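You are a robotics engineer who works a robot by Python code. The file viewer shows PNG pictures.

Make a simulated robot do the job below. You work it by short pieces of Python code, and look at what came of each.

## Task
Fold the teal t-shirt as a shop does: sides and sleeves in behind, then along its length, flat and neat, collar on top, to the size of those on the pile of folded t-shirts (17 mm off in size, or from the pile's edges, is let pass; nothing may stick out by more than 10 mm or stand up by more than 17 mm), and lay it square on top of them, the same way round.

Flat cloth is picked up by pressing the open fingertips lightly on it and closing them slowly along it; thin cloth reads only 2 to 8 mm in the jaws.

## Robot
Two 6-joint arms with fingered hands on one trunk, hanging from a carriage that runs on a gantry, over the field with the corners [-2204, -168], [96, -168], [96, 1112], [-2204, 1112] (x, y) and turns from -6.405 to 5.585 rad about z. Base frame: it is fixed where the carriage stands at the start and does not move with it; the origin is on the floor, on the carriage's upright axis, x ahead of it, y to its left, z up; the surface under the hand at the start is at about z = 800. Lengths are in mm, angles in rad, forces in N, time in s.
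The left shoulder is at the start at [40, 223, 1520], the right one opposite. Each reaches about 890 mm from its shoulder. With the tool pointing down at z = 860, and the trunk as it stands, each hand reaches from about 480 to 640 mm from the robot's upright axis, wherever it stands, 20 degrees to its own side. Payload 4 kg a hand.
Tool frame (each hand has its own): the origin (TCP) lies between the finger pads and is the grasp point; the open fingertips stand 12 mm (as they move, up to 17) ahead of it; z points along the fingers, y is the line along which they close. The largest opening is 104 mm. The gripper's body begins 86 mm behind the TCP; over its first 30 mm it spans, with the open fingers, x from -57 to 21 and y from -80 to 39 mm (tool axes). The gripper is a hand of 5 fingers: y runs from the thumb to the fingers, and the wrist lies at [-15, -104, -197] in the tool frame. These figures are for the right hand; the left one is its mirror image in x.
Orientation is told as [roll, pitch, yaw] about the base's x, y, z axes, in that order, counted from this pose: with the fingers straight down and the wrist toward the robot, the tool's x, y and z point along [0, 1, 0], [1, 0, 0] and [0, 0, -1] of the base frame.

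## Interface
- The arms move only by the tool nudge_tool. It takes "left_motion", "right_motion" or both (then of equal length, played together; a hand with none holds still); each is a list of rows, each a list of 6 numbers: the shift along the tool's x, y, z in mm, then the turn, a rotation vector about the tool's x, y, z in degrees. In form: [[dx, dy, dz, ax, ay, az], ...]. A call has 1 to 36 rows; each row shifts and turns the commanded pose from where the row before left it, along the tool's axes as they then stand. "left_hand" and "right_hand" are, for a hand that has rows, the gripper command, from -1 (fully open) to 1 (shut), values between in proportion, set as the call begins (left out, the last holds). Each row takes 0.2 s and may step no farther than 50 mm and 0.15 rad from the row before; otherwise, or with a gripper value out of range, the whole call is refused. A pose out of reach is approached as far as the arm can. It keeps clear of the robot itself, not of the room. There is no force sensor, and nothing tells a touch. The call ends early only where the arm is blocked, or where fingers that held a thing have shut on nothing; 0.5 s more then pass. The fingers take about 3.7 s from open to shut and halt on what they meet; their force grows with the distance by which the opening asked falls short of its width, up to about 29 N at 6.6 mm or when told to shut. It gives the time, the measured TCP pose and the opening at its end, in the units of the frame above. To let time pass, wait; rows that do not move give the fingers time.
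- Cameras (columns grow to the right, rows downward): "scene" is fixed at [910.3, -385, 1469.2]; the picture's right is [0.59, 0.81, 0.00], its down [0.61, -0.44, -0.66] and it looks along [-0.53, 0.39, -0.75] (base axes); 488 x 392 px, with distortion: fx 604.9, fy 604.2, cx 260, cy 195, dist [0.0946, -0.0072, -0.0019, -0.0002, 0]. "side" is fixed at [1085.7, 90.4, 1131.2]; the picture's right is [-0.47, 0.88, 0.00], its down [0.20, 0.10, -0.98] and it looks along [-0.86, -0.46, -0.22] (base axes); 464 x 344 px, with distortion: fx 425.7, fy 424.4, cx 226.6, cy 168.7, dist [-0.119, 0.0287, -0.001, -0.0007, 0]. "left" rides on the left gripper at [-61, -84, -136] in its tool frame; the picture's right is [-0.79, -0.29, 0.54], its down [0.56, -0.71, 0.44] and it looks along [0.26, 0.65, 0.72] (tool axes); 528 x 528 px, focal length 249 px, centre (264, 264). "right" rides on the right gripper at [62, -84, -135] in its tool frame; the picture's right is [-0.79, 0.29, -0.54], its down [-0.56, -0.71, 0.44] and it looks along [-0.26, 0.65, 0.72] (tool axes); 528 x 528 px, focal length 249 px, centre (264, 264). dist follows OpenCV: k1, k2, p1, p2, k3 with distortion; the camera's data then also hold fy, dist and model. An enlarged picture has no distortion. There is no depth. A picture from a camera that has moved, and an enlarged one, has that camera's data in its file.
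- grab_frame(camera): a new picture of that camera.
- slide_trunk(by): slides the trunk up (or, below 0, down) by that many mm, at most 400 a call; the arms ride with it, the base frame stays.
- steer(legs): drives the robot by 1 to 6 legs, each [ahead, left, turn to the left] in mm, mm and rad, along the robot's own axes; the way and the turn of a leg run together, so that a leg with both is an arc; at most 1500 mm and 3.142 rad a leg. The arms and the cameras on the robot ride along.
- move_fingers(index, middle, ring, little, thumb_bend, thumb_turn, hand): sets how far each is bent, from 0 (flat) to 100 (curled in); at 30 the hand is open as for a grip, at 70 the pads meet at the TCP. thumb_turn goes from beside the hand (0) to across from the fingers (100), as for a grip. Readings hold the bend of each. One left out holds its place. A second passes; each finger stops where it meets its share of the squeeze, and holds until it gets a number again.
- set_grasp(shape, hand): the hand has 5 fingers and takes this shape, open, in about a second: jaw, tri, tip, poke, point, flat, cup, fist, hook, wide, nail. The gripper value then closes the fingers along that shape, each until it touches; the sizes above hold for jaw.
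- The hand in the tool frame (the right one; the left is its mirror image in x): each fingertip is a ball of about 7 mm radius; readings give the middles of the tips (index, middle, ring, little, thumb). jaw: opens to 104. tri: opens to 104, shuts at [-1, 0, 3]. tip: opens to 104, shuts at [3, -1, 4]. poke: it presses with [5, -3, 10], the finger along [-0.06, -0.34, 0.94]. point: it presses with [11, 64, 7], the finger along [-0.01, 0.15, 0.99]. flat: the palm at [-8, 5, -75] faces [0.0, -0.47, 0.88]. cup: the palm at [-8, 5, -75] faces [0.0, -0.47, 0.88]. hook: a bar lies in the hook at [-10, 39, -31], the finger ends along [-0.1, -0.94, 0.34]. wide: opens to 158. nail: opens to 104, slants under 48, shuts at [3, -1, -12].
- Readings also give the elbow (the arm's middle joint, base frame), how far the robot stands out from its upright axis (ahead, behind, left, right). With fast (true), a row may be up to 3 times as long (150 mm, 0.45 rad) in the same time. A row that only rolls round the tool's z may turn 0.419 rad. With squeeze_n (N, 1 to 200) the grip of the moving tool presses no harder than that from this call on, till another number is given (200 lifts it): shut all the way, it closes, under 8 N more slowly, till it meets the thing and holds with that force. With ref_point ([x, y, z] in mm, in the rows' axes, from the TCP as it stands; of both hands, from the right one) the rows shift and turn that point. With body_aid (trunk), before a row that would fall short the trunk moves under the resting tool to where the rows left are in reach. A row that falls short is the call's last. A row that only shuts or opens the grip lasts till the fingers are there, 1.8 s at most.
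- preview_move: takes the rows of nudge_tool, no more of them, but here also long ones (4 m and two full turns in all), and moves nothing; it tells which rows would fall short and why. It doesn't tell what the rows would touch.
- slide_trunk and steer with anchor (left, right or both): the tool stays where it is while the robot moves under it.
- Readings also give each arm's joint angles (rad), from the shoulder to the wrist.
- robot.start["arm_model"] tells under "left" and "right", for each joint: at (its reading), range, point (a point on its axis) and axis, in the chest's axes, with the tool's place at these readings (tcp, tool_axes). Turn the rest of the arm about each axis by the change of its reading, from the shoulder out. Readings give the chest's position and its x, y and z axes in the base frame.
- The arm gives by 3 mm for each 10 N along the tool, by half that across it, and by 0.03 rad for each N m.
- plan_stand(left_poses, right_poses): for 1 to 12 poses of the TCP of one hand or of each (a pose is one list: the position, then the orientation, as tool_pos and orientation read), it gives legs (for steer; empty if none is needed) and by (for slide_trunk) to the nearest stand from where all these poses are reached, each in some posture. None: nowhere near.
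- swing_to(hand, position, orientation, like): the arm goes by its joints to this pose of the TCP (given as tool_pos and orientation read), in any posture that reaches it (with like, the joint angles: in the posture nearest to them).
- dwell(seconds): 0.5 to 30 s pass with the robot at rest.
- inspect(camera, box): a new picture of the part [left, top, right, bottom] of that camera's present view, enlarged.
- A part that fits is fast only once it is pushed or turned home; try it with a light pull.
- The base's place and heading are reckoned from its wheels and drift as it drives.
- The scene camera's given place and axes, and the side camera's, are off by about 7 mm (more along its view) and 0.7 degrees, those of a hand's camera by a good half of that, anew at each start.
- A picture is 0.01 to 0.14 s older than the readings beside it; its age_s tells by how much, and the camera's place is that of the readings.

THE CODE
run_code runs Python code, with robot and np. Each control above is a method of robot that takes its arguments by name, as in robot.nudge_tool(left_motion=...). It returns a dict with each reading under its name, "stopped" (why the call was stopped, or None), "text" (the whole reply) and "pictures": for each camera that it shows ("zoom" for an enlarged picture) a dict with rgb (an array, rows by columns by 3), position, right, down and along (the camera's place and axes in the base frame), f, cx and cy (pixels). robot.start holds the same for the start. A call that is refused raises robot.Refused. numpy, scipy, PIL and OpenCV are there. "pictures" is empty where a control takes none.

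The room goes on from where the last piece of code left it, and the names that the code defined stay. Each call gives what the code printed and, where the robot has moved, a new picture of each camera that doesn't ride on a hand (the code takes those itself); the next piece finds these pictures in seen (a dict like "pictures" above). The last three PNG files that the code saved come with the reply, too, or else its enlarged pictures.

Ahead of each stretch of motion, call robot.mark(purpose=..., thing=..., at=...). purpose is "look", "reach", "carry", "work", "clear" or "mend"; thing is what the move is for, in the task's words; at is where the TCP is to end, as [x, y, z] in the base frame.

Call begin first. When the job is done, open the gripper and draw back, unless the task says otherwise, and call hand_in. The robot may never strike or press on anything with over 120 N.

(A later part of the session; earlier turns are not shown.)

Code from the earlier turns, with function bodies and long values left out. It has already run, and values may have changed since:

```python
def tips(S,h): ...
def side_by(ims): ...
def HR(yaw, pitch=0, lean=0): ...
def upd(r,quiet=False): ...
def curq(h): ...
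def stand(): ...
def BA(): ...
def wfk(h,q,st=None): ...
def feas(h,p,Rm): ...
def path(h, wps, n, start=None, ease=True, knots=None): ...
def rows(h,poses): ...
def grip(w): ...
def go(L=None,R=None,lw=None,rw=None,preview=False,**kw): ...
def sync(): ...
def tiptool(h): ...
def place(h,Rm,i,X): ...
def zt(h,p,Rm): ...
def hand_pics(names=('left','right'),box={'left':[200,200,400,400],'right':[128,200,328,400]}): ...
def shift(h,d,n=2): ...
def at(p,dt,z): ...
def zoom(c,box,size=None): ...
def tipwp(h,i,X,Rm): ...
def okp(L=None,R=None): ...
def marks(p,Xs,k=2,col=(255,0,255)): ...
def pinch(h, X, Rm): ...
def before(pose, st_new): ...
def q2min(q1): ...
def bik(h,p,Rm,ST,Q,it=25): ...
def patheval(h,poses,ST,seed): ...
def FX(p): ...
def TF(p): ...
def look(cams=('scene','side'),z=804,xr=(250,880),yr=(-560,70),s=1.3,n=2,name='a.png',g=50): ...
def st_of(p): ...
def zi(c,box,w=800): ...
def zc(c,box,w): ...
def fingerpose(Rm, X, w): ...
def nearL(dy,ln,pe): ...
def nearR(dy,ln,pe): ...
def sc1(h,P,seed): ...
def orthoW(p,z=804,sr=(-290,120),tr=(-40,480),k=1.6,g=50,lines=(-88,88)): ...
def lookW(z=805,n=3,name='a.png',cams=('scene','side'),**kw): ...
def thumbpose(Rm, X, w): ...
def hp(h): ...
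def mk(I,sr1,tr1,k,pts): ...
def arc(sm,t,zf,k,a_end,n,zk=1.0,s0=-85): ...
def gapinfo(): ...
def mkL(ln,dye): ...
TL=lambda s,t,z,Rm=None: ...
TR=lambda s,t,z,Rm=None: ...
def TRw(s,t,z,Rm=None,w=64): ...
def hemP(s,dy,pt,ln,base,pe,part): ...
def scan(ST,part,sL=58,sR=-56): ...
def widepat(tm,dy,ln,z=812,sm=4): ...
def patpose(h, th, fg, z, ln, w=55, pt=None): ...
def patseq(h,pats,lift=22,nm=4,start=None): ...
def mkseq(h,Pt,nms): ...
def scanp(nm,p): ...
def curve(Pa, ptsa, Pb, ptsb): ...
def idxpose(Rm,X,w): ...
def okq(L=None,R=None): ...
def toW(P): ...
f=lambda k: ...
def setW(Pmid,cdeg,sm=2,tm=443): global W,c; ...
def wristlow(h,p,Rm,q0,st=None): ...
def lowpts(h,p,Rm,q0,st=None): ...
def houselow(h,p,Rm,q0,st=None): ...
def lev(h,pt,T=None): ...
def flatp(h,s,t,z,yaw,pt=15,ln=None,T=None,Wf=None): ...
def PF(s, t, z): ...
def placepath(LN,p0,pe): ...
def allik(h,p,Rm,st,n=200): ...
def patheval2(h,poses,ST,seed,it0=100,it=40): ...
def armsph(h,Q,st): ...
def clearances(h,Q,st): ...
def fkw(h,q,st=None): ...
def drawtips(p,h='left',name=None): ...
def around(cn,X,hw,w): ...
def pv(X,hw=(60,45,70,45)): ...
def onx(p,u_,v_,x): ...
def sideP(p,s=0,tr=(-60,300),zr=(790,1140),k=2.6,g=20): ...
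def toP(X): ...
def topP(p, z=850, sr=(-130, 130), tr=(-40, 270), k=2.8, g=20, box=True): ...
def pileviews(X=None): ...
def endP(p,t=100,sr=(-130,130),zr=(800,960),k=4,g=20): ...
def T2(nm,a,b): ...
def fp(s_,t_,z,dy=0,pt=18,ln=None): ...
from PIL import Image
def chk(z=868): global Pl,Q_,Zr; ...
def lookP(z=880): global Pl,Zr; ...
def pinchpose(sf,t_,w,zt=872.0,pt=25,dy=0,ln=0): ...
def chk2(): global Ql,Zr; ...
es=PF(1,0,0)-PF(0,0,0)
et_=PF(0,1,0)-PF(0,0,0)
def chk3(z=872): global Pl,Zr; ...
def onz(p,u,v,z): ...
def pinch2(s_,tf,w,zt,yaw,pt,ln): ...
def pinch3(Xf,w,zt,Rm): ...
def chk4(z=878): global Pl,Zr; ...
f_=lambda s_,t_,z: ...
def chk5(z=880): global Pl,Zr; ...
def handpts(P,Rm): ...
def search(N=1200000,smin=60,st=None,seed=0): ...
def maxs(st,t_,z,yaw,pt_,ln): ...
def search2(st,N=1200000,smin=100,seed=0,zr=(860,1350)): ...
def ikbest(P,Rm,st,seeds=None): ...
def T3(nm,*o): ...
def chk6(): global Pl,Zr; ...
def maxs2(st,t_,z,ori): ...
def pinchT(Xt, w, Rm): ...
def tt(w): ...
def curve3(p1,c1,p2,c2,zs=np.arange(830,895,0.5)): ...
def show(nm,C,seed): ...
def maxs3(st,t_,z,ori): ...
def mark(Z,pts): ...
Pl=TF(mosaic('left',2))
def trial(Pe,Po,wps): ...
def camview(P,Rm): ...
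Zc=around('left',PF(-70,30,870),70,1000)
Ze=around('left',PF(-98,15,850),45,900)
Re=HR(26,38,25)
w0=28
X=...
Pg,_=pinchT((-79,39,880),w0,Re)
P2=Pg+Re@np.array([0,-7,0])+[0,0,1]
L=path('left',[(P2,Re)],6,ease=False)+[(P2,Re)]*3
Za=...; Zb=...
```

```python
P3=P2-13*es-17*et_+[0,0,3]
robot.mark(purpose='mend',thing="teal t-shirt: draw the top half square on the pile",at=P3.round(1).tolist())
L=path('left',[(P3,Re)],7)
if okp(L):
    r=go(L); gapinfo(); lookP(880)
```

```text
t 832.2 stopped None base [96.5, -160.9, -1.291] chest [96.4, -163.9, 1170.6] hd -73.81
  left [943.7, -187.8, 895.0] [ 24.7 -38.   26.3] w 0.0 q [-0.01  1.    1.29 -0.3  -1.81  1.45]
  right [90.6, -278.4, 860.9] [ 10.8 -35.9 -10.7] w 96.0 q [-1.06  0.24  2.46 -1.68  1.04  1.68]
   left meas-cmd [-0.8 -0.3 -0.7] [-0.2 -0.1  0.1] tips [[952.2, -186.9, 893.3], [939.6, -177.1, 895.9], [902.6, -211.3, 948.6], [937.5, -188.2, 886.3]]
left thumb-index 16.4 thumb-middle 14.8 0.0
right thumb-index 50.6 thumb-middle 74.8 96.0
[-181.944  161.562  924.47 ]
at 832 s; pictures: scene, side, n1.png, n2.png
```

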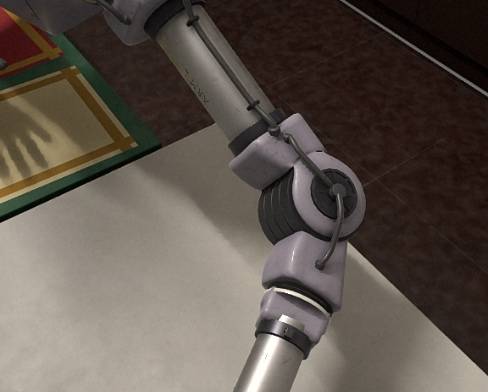

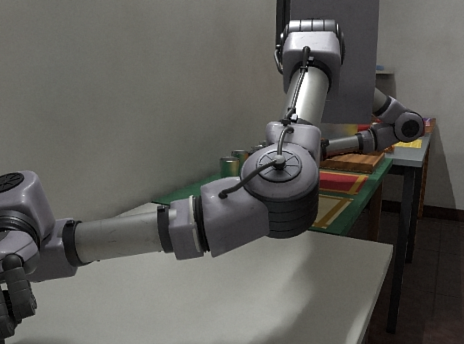

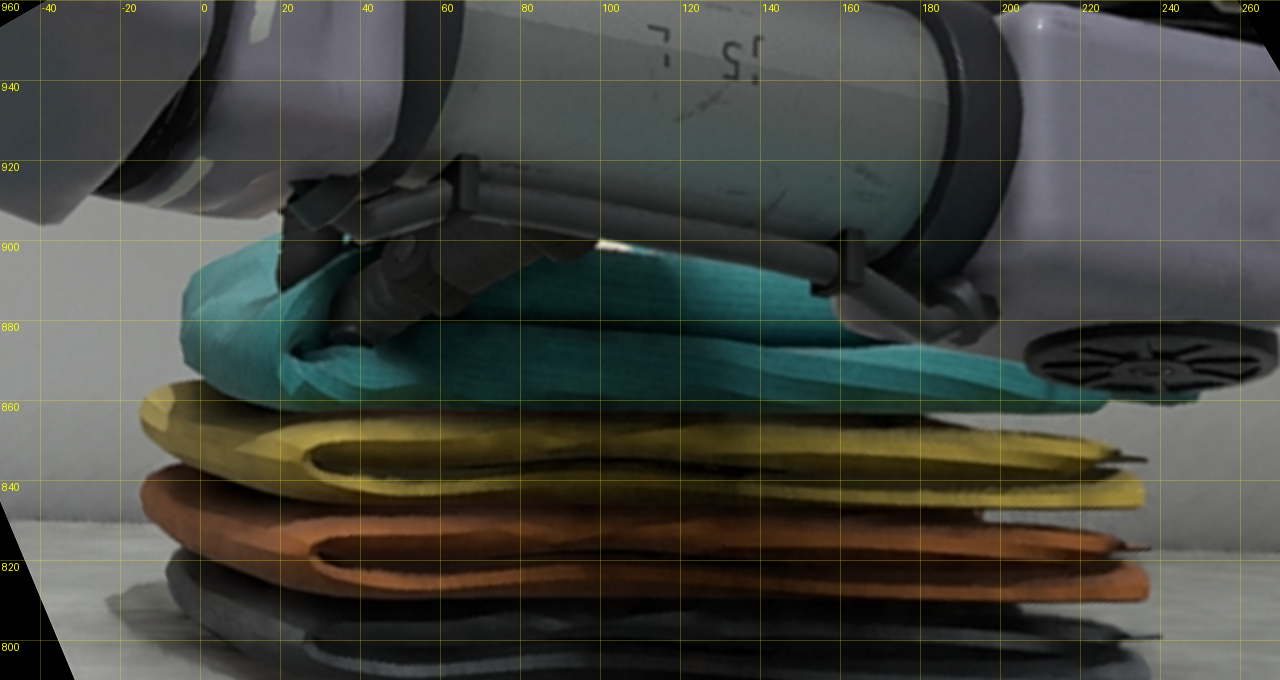

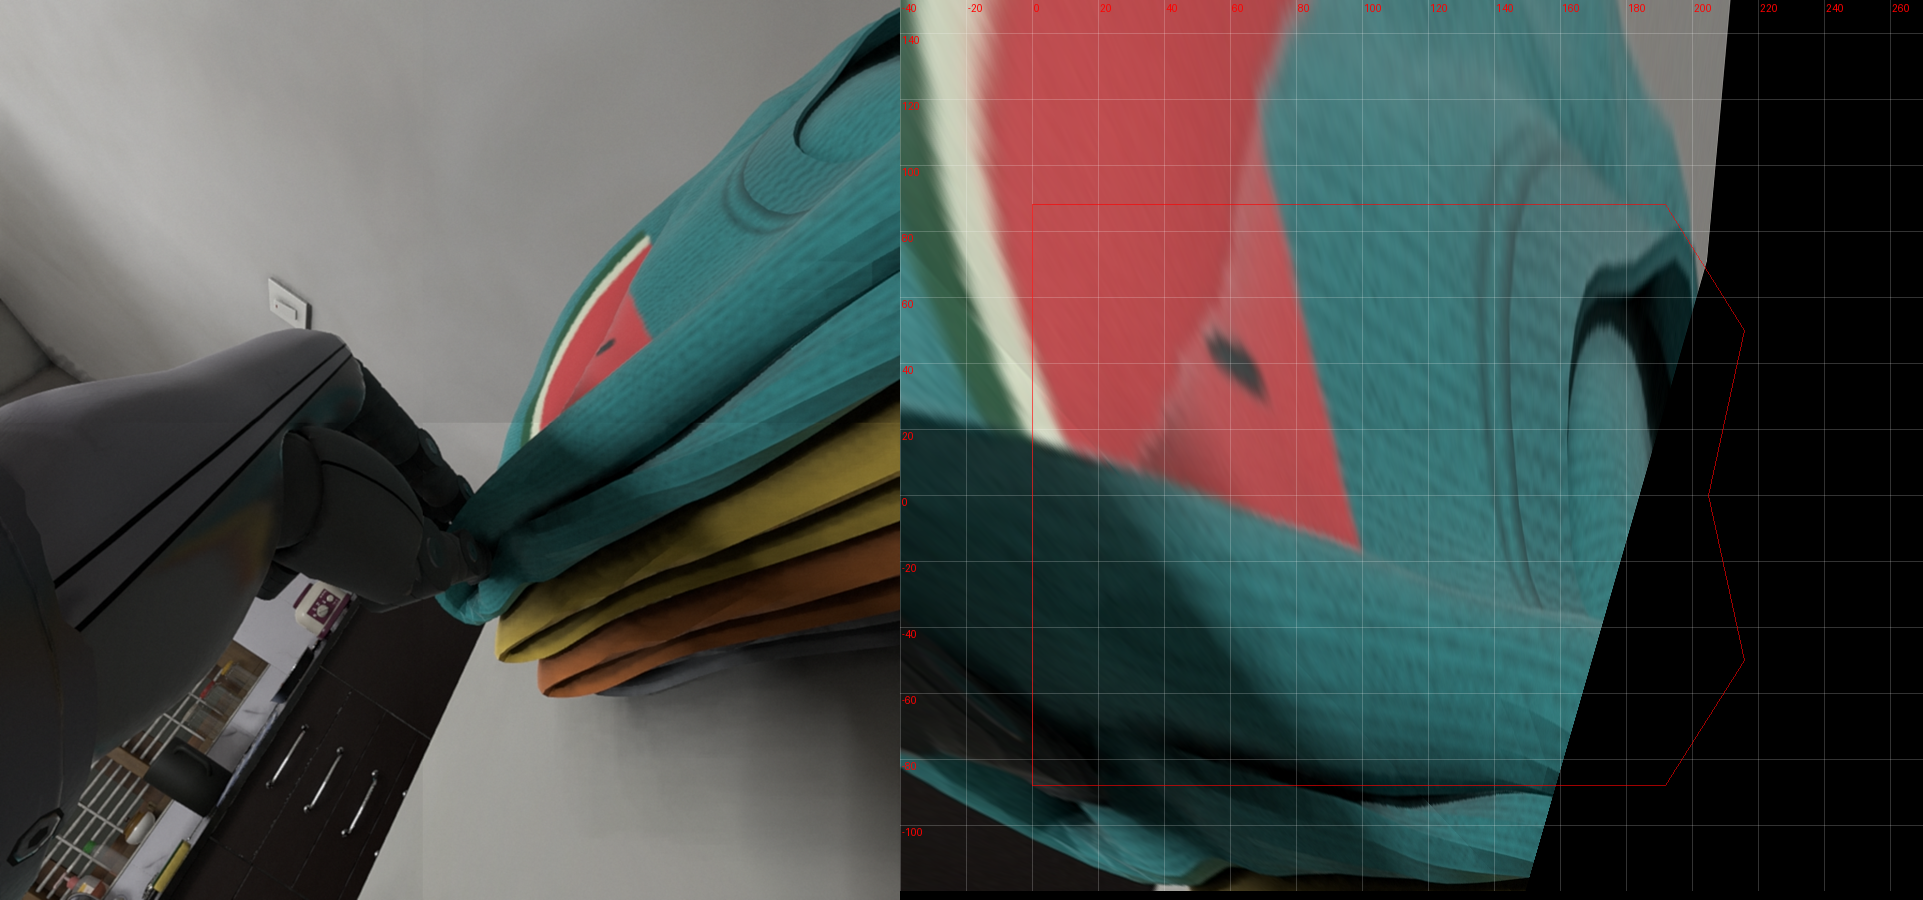

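```python
Zb=around('right',PF(-50,205,862),12,900); Zd=around('right',PF(-80,10,872),14,900)
side_by([Image.fromarray(np.clip(Zd['rgb']*1.4,0,255).astype(np.uint8)),Image.fromarray(np.clip(Zb['rgb']*1.6,0,255).astype(np.uint8))]).save('n1.png')
Za=around('left',PF(-85,10,875),55,900); Image.fromarray(np.clip(Za['rgb']*1.4,0,255).astype(np.uint8)).save('n2.png')
```

```text
at 832 s; pictures: n1.png, n2.png
```

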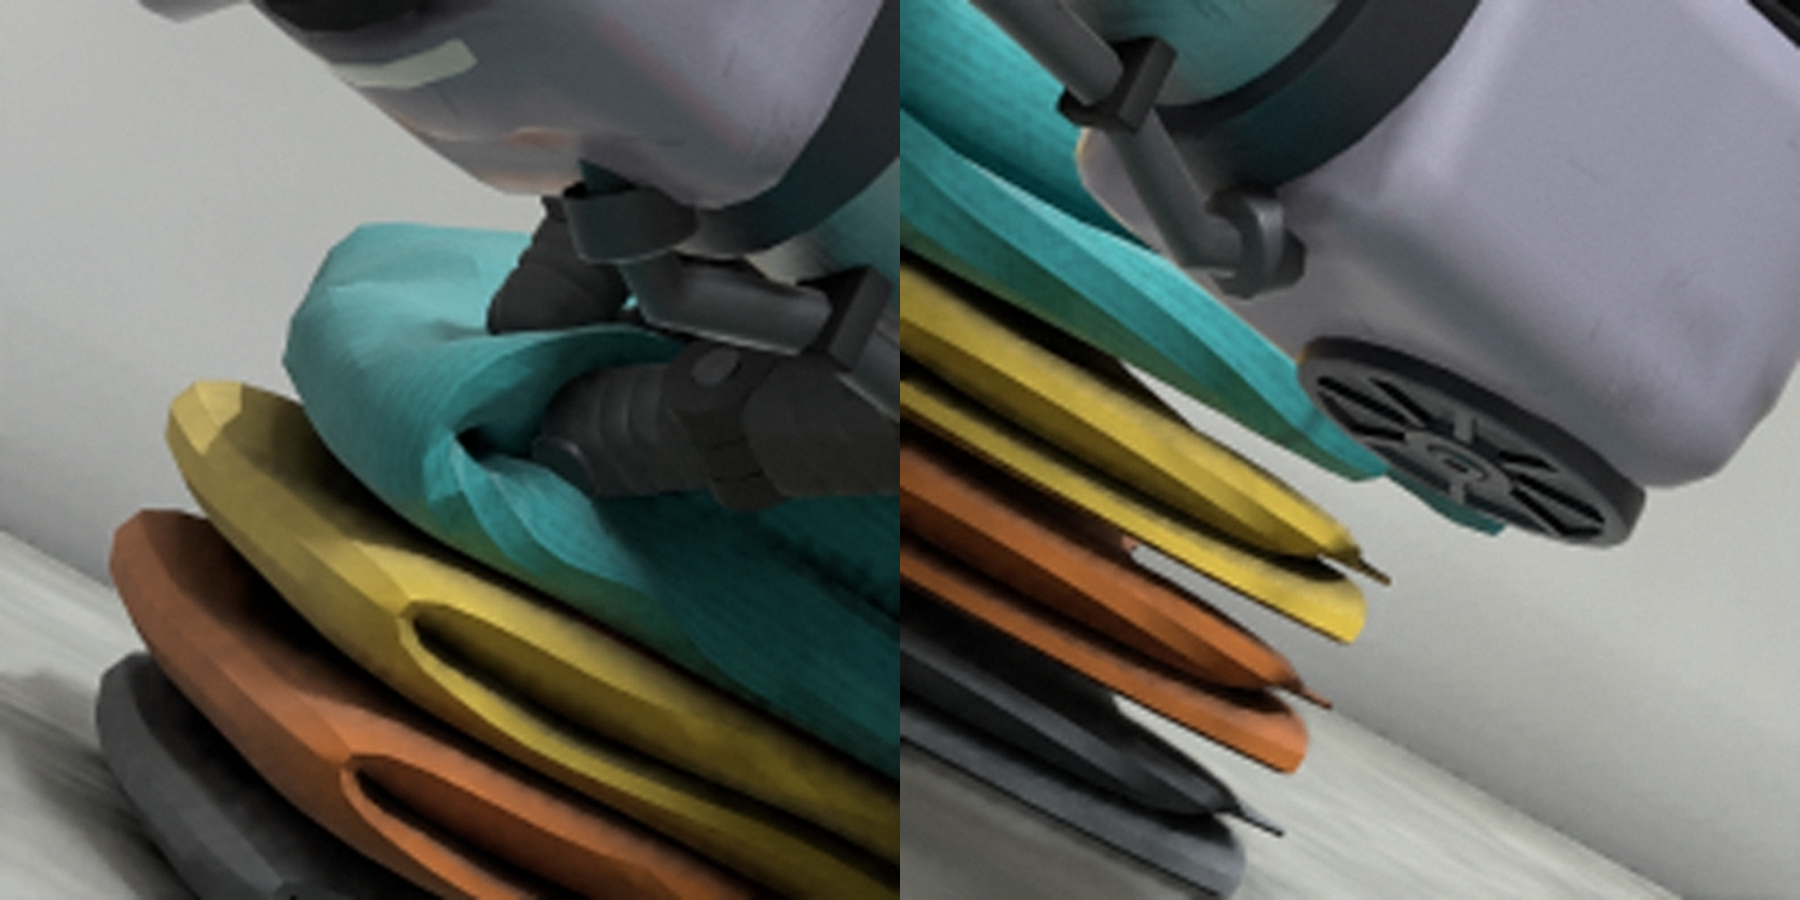

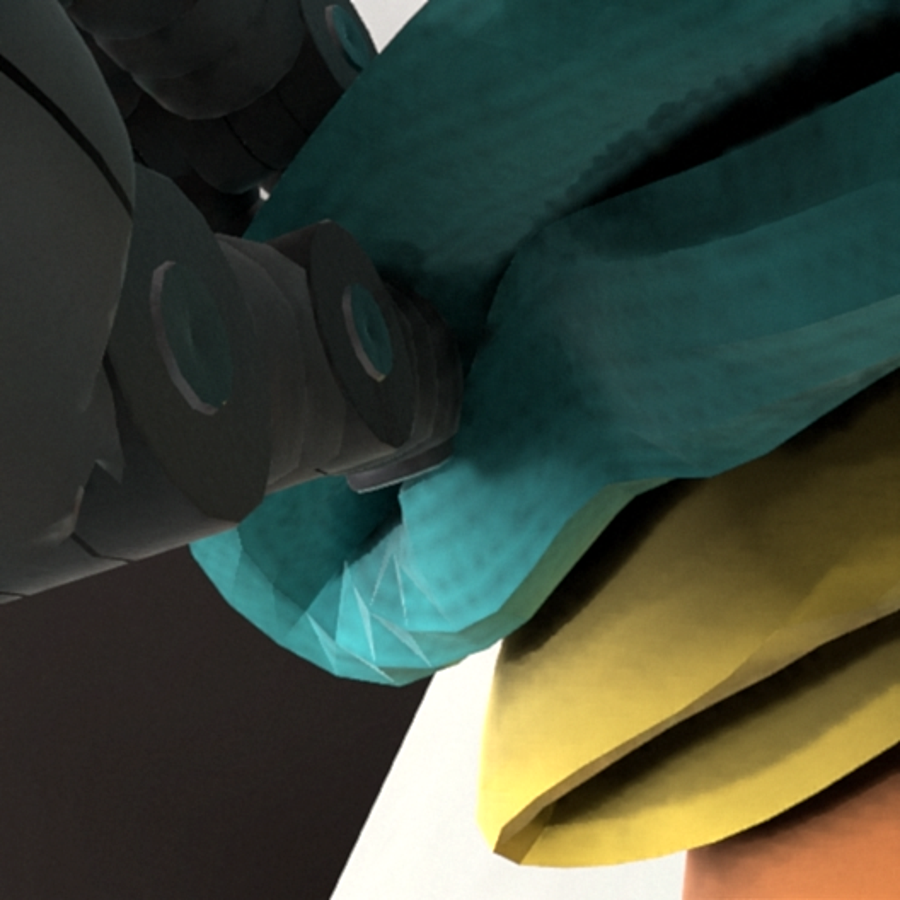

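```python
P4=P3-12*et_+[0,0,0.5]
L=path('left',[(P4,Re)],5)
robot.mark(purpose='mend',thing="teal t-shirt: draw the top half square on the pile",at=P4.round(1).tolist())
if okp(L):
    r=go(L); gapinfo(); lookP(880)
    Za=around('left',PF(-85,10,875),55,900); Zd=around('right',PF(-80,10,872),14,900)
    side_by([Image.fromarray(np.clip(Za['rgb']*1.3,0,255).astype(np.uint8)),Image.fromarray(np.clip(Zd['rgb']*1.4,0,255).astype(np.uint8))]).save('n2.png')
```

```text
t 833.5 stopped None base [96.5, -160.9, -1.291] chest [96.4, -164.0, 1170.6] hd -73.81
  left [941.1, -176.6, 895.5] [ 24.7 -38.   26.3] w 0.0 q [-0.1   1.05  1.34 -0.22 -1.84  1.51]
  right [90.6, -278.5, 860.9] [ 10.8 -35.9 -10.7] w 96.0 q [-1.06  0.24  2.46 -1.68  1.04  1.68]
   left meas-cmd [-0.8 -0.8 -0.7] [-0.2 -0.1  0.1] tips [[949.6, -175.7, 893.8], [937.0, -165.9, 896.4], [900.0, -200.1, 949.1], [934.9, -177.0, 886.8]]
left thumb-index 16.4 thumb-middle 14.8 0.0
right thumb-index 50.6 thumb-middle 74.8 96.0
[-182.315  150.119  924.869]
at 834 s; pictures: scene, side, n1.png, n2.png
```

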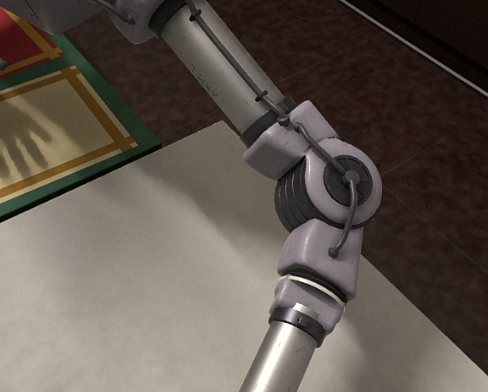

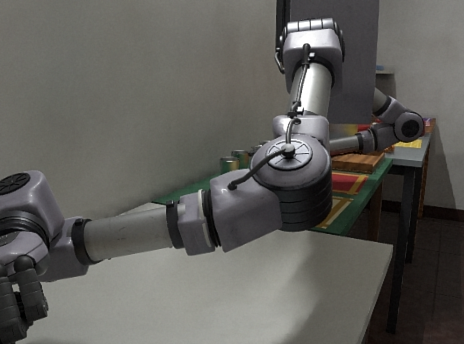

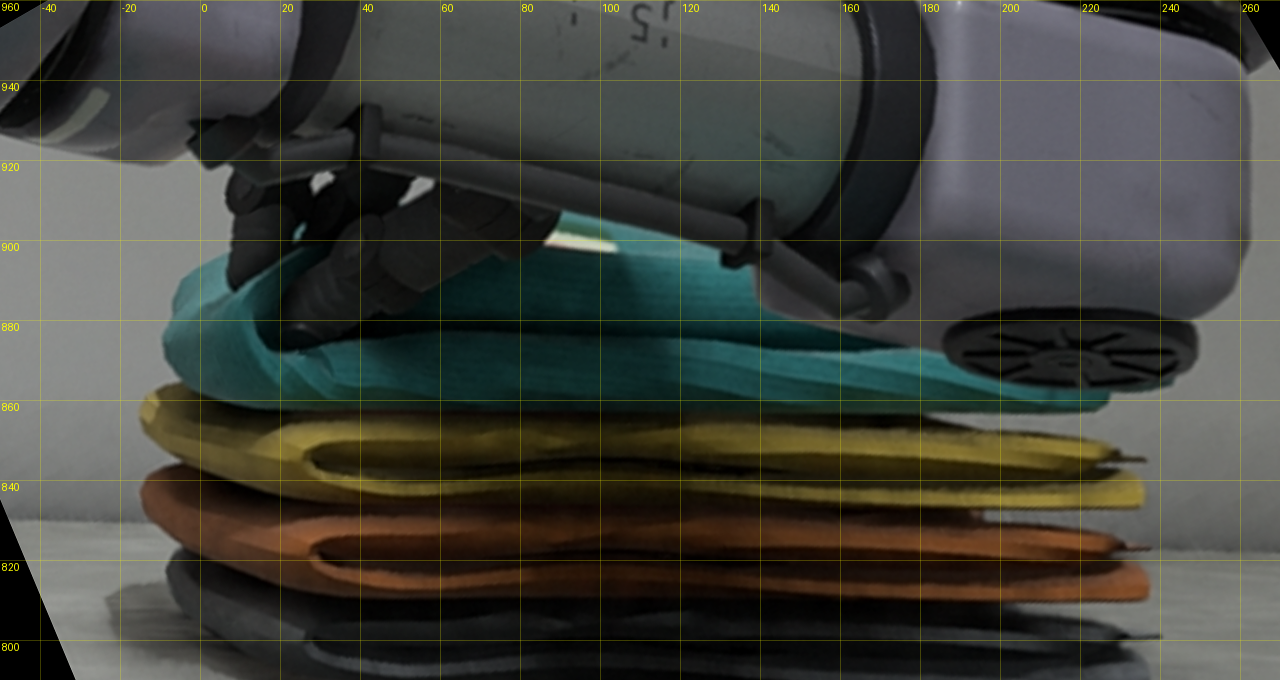

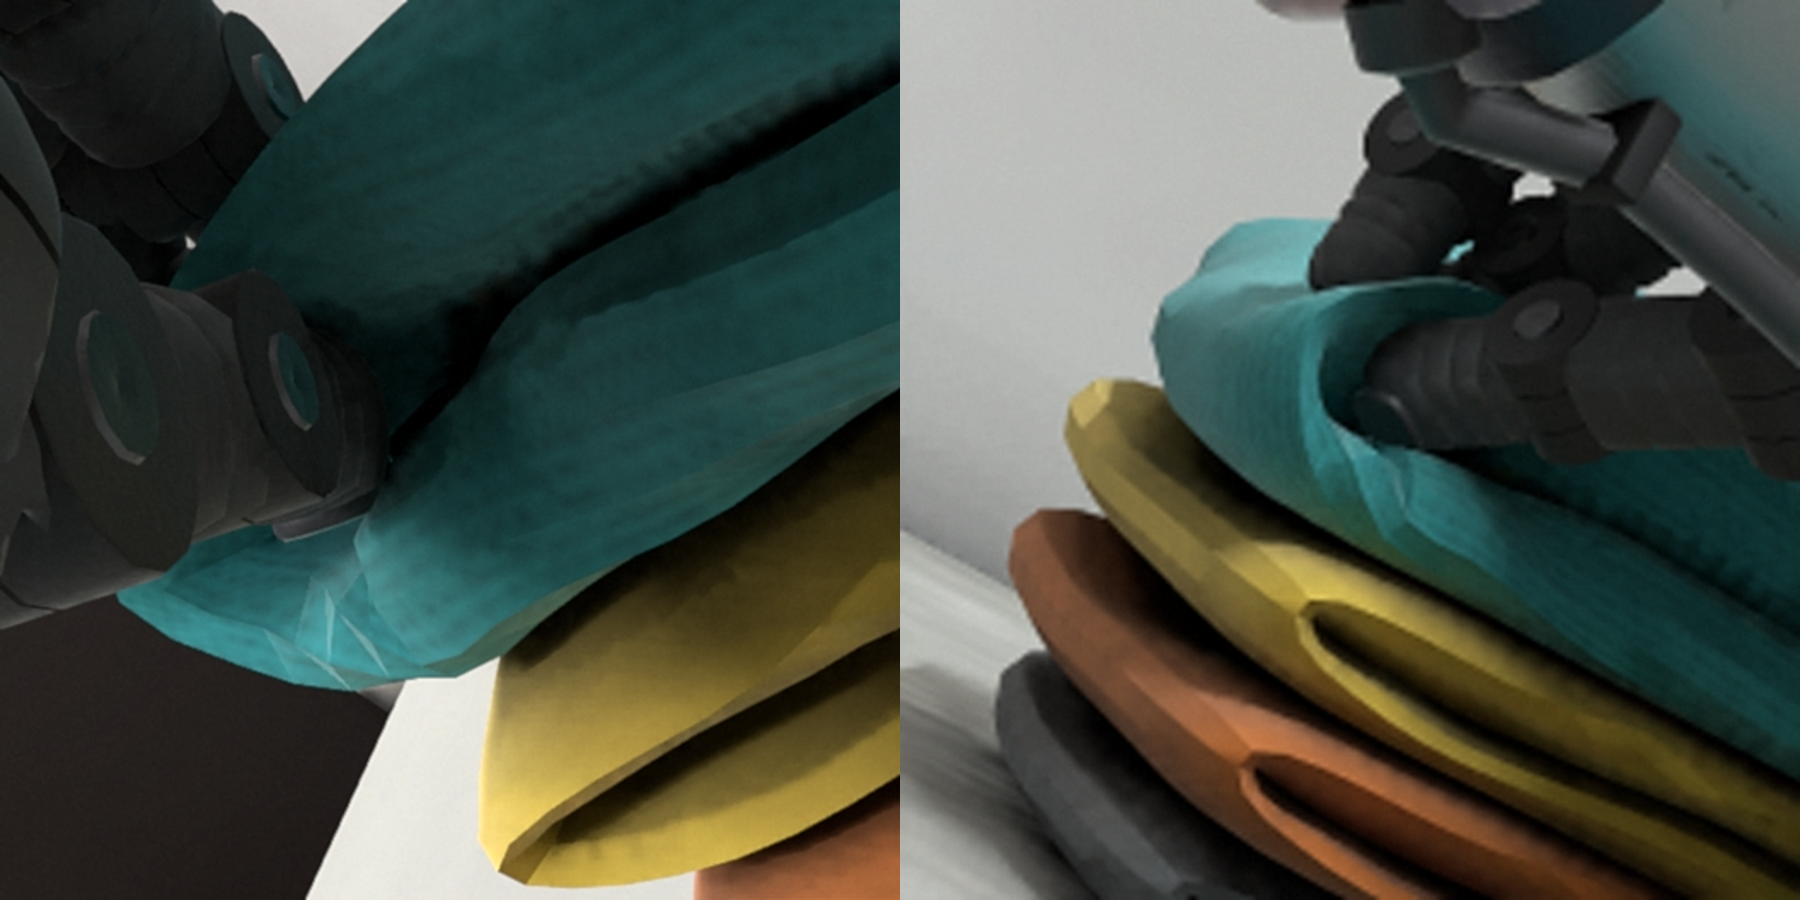

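```python
P5=P4+Re@np.array([0,11,0])+[0,0,-2]
La=path('left',[(P5,Re)],5,ease=False)
Rf=fp(40,110,950,12,22)[1]
Lb=path('left',[(P5-22*es+[0,0,2],Re),(P5-30*es+20*et_+[0,0,35],HR(26,34,22)),(PF(-70,110,975),HR(25,24,10))],16,start=La[-1])
e=patheval2('left',La+Lb,[stand()],curq('left')); print(e['ok'],e['sv'].round(0),e['marg'].round(2),e['Q'][-1,0].round(2))
print([toP(p+tt(24)@Rm.T)[3].round(0).tolist() for p,Rm in Lb[::2]])
robot.mark(purpose='clear',thing="teal t-shirt",at=Lb[-1][0].round(1).tolist())
if e['ok'][0] and e['sv'][0]>8 and okp(La+Lb):
    r=go(La+Lb,lw=24); lookP(885)
```

```text
[ True] [0.] [0.06] [-0.55  1.78  1.5   0.79 -1.51  1.97]
[[-97.0, 8.0, 887.0], [-111.0, 11.0, 890.0], [-116.0, 21.0, 911.0], [-119.0, 36.0, 928.0], [-118.0, 53.0, 942.0], [-111.0, 72.0, 953.0], [-101.0, 91.0, 960.0], [-91.0, 107.0, 963.0]]
at 834 s; pictures: none, as the robot has not moved
```

```python
for P,o in ((PF(-45,135,942),(24,22,8)),(PF(-40,130,942),(26,22,10)),(PF(-50,130,945),(26,24,14)),(PF(-35,140,945),(24,22,4))):
    Lb=path('left',[(P5-22*es+[0,0,2],Re),(P5-28*es+25*et_+[0,0,35],HR(27,34,25)),(P,HR(*o))],16,start=La[-1])
    e=patheval2('left',La+Lb,[stand()],curq('left')); print(toP(P),o,e['ok'],e['sv'].round(0),e['marg'].round(2),e['Q'][-1,0].round(2), min((p+tt(24)@Rm.T)[:,2].min() for p,Rm in Lb[6:]).round(0))
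```

```text
[-45. 135. 942.] (24, 22, 8) [ True] [33.] [0.06] [ 0.46  0.96  1.09 -0.19 -1.54  1.22] 925.0
[-40. 130. 942.] (26, 22, 10) [ True] [33.] [0.07] [ 0.54  0.92  0.99 -0.27 -1.54  1.19] 924.0
[-50. 130. 945.] (26, 24, 14) [ True] [33.] [0.06] [ 0.58  0.88  0.97 -0.37 -1.58  1.16] 925.0
[-35. 140. 945.] (24, 22, 4) [ True] [33.] [0.06] [ 0.43  0.99  1.1  -0.14 -1.48  1.27] 926.0
at 834 s; pictures: none, as the robot has not moved
```

```python
Lb=path('left',[(P5-22*es+[0,0,2],Re),(P5-28*es+25*et_+[0,0,38],HR(27,34,25)),(PF(-35,140,950),HR(24,22,4))],16,start=La[-1])
robot.mark(purpose='clear',thing="teal t-shirt",at=Lb[-1][0].round(1).tolist())
if okp(La+Lb):
    r=go(La+Lb,lw=24)
    r=upd(robot.set_grasp(shape='flat',hand='left'),True)
    lookP(885); Pn2=Pl
```

```text
t 838.3 stopped None base [96.5, -160.9, -1.291] chest [96.4, -164.2, 1170.6] hd -73.81
  left [1015.2, -294.6, 950.6] [  4.2 -22.2  24.1] w 25.6 q [ 0.44  0.99  1.1  -0.14 -1.5   1.26]
  right [90.6, -278.7, 860.9] [ 10.8 -35.9 -10.7] w 96.0 q [-1.06  0.24  2.46 -1.68  1.04  1.68]
   left meas-cmd [-0.4 -0.4  0.6] [ 0.2 -0.1  0.2] tips [[1035.6, -292.9, 953.8], [1027.7, -277.6, 954.8], [980.2, -286.2, 1000.9], [999.5, -301.5, 940.5]]
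[-148.582  234.011 1045.133]
at 839 s; pictures: scene, side, n1.png, n2.png
```

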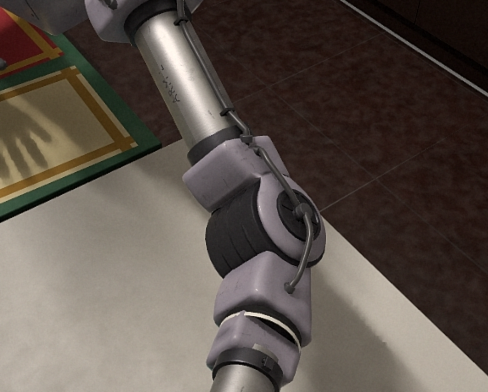

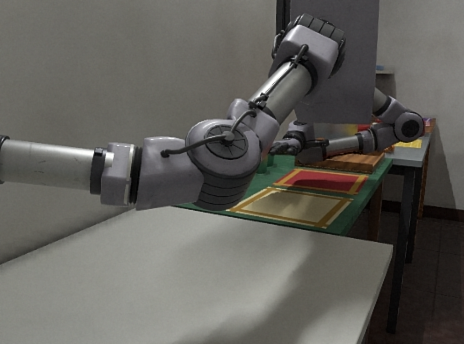

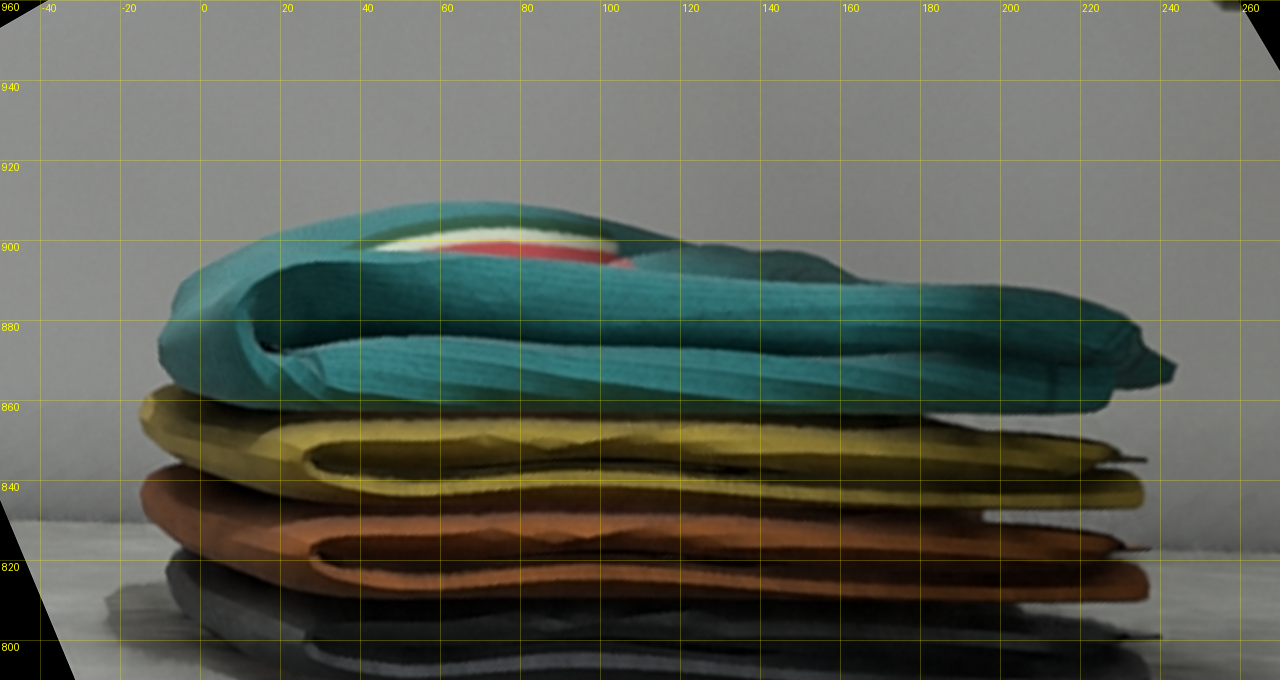

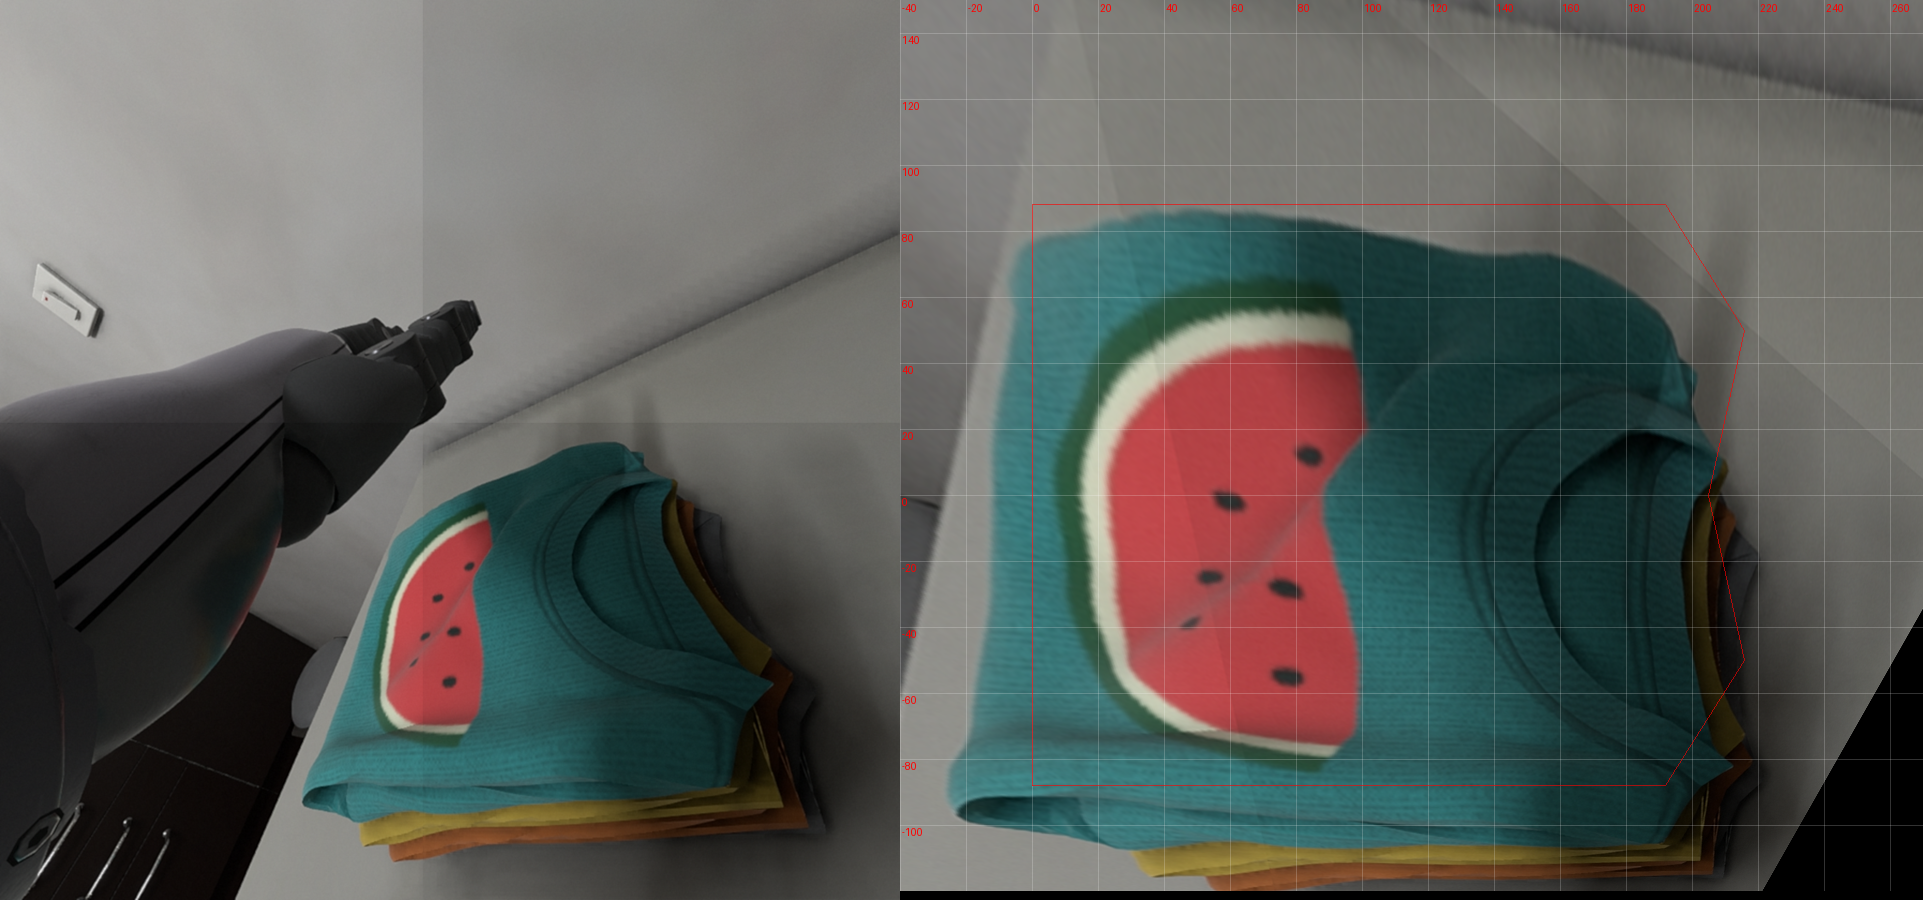

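```python
Za=around('left',PF(-70,200,870),60,1000); Zb=around('right',PF(-50,200,865),15,1000)
side_by([Image.fromarray(np.clip(Za['rgb']*1.5,0,255).astype(np.uint8)),Image.fromarray(np.clip(Zb['rgb']*1.5,0,255).astype(np.uint8))]).save('n1.png')
Zc=around('left',PF(-90,10,870),45,1000); Zd=around('right',PF(-70,20,865),15,1000)
side_by([Image.fromarray(np.clip(Zc['rgb']*1.3,0,255).astype(np.uint8)),Image.fromarray(np.clip(Zd['rgb']*1.5,0,255).astype(np.uint8))]).save('n2.png')
Ze=around('left',PF(40,190,875),50,1000); Image.fromarray(np.clip(Ze['rgb']*1.7,0,255).astype(np.uint8)).save('n3.png')
```

```text
at 839 s; pictures: n1.png, n2.png, n3.png
```

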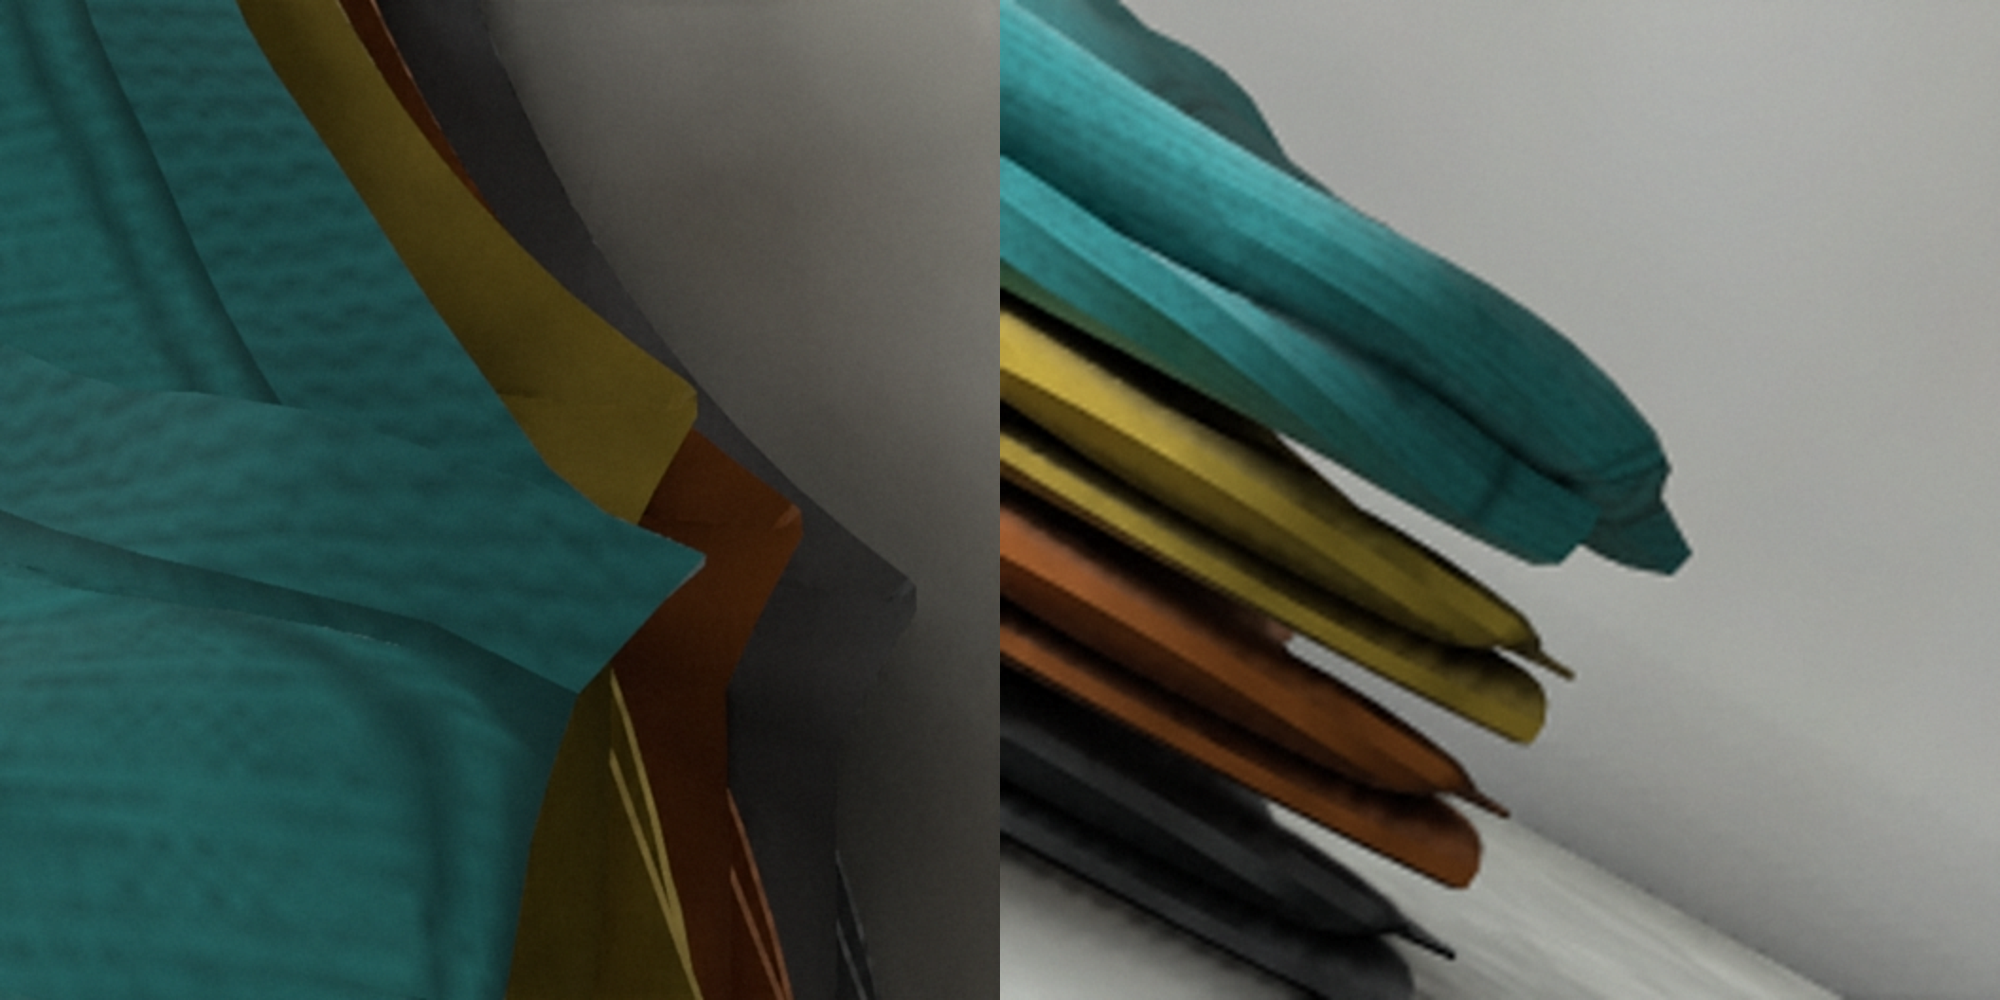

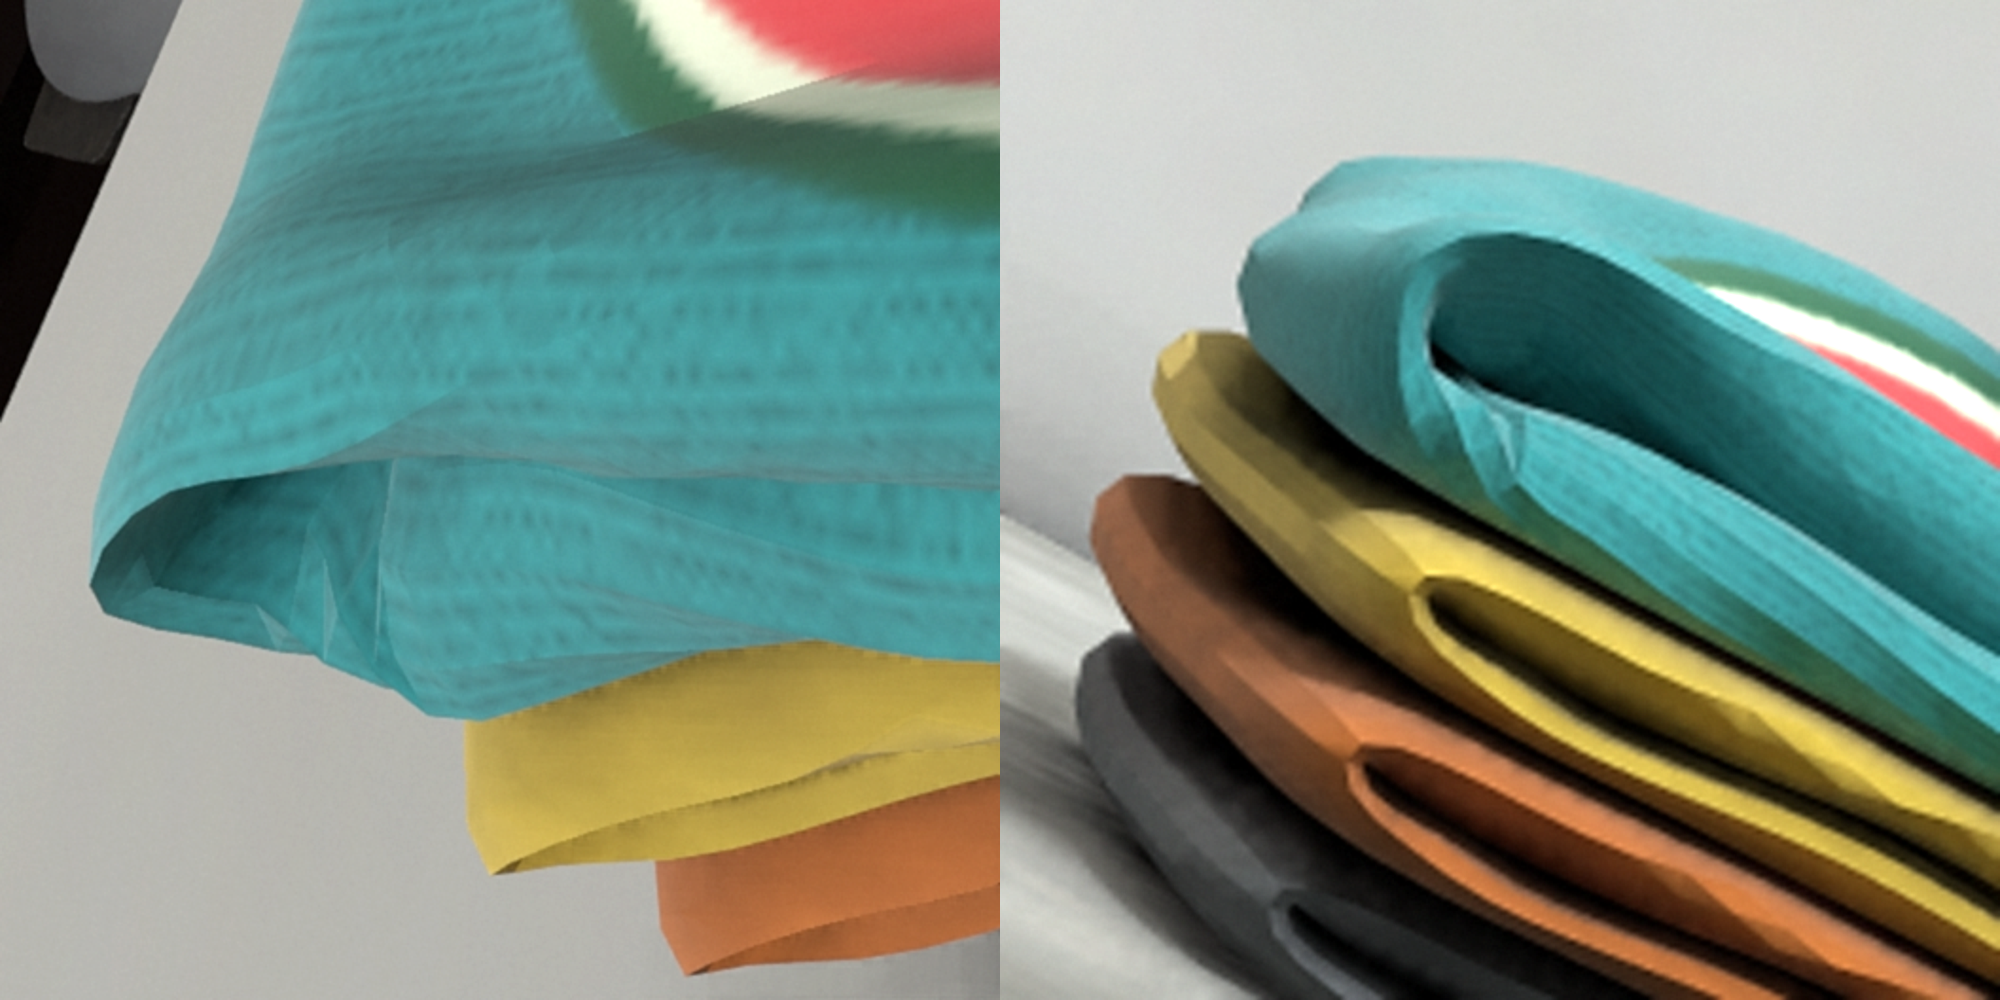

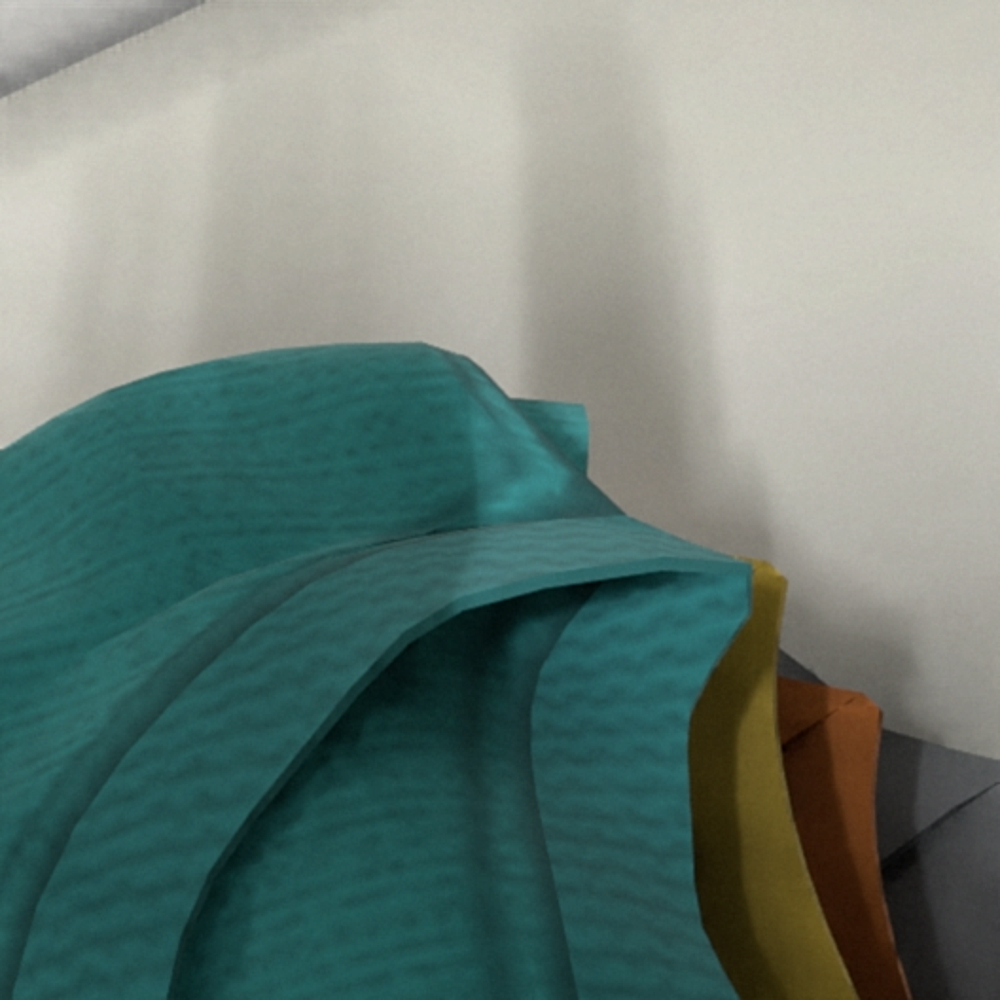

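```python
T3('teal near collar tip',(Za,705,560),(Zb,690,555))
T3('teal near collar base',(Za,580,693),(Zb,660,500))
T3('yellow near tip',(Za,695,395),(Zb,572,678))
T3('orange near tip',(Za,800,515),(Zb,507,815))
T3('teal near fold corner',(Zc,92,585),(Zd,420,275))
T3('teal ledge',(Zc,430,715),(Zd,515,480))
T3('yellow fold corner',(Zc,492,872),(Zd,412,598))
print('teal far collar tip',onz(Ze,750,570,872),onz(Ze,750,570,880),'yellow far tip',onz(Ze,778,570,851),'far shoulder',onz(Ze,430,343,880),onz(Ze,430,343,888),'hem far',onz(Ze,583,405,872))
```

```text
teal near collar tip [-78.2 212.3 873.5] [1.8 1.8]
teal near collar base [-86.1 202.6 878.4] [1.2 1.2]
yellow near tip [-57.  213.4 850. ] [1.8 1.8]
orange near tip [-57.7 214.  829.1] [1.6 1.6]
teal near fold corner [-100.    -8.5  889.4] [3.8 3.8]
teal ledge [-104.3   11.2  871.8] [1.7 1.7]
yellow fold corner [-110.5    4.2  855.3] [3. 3.]
teal far collar tip [ 23.1 206.8 872. ] [ 15.2 208.1 880. ] yellow far tip [ 42.5 205.8 851. ] far shoulder [ 61.3 189.1 880. ] [ 51.1 191.3 888. ] hem far [ 52. 199. 872.]
at 839 s; pictures: none, as the robot has not moved
```

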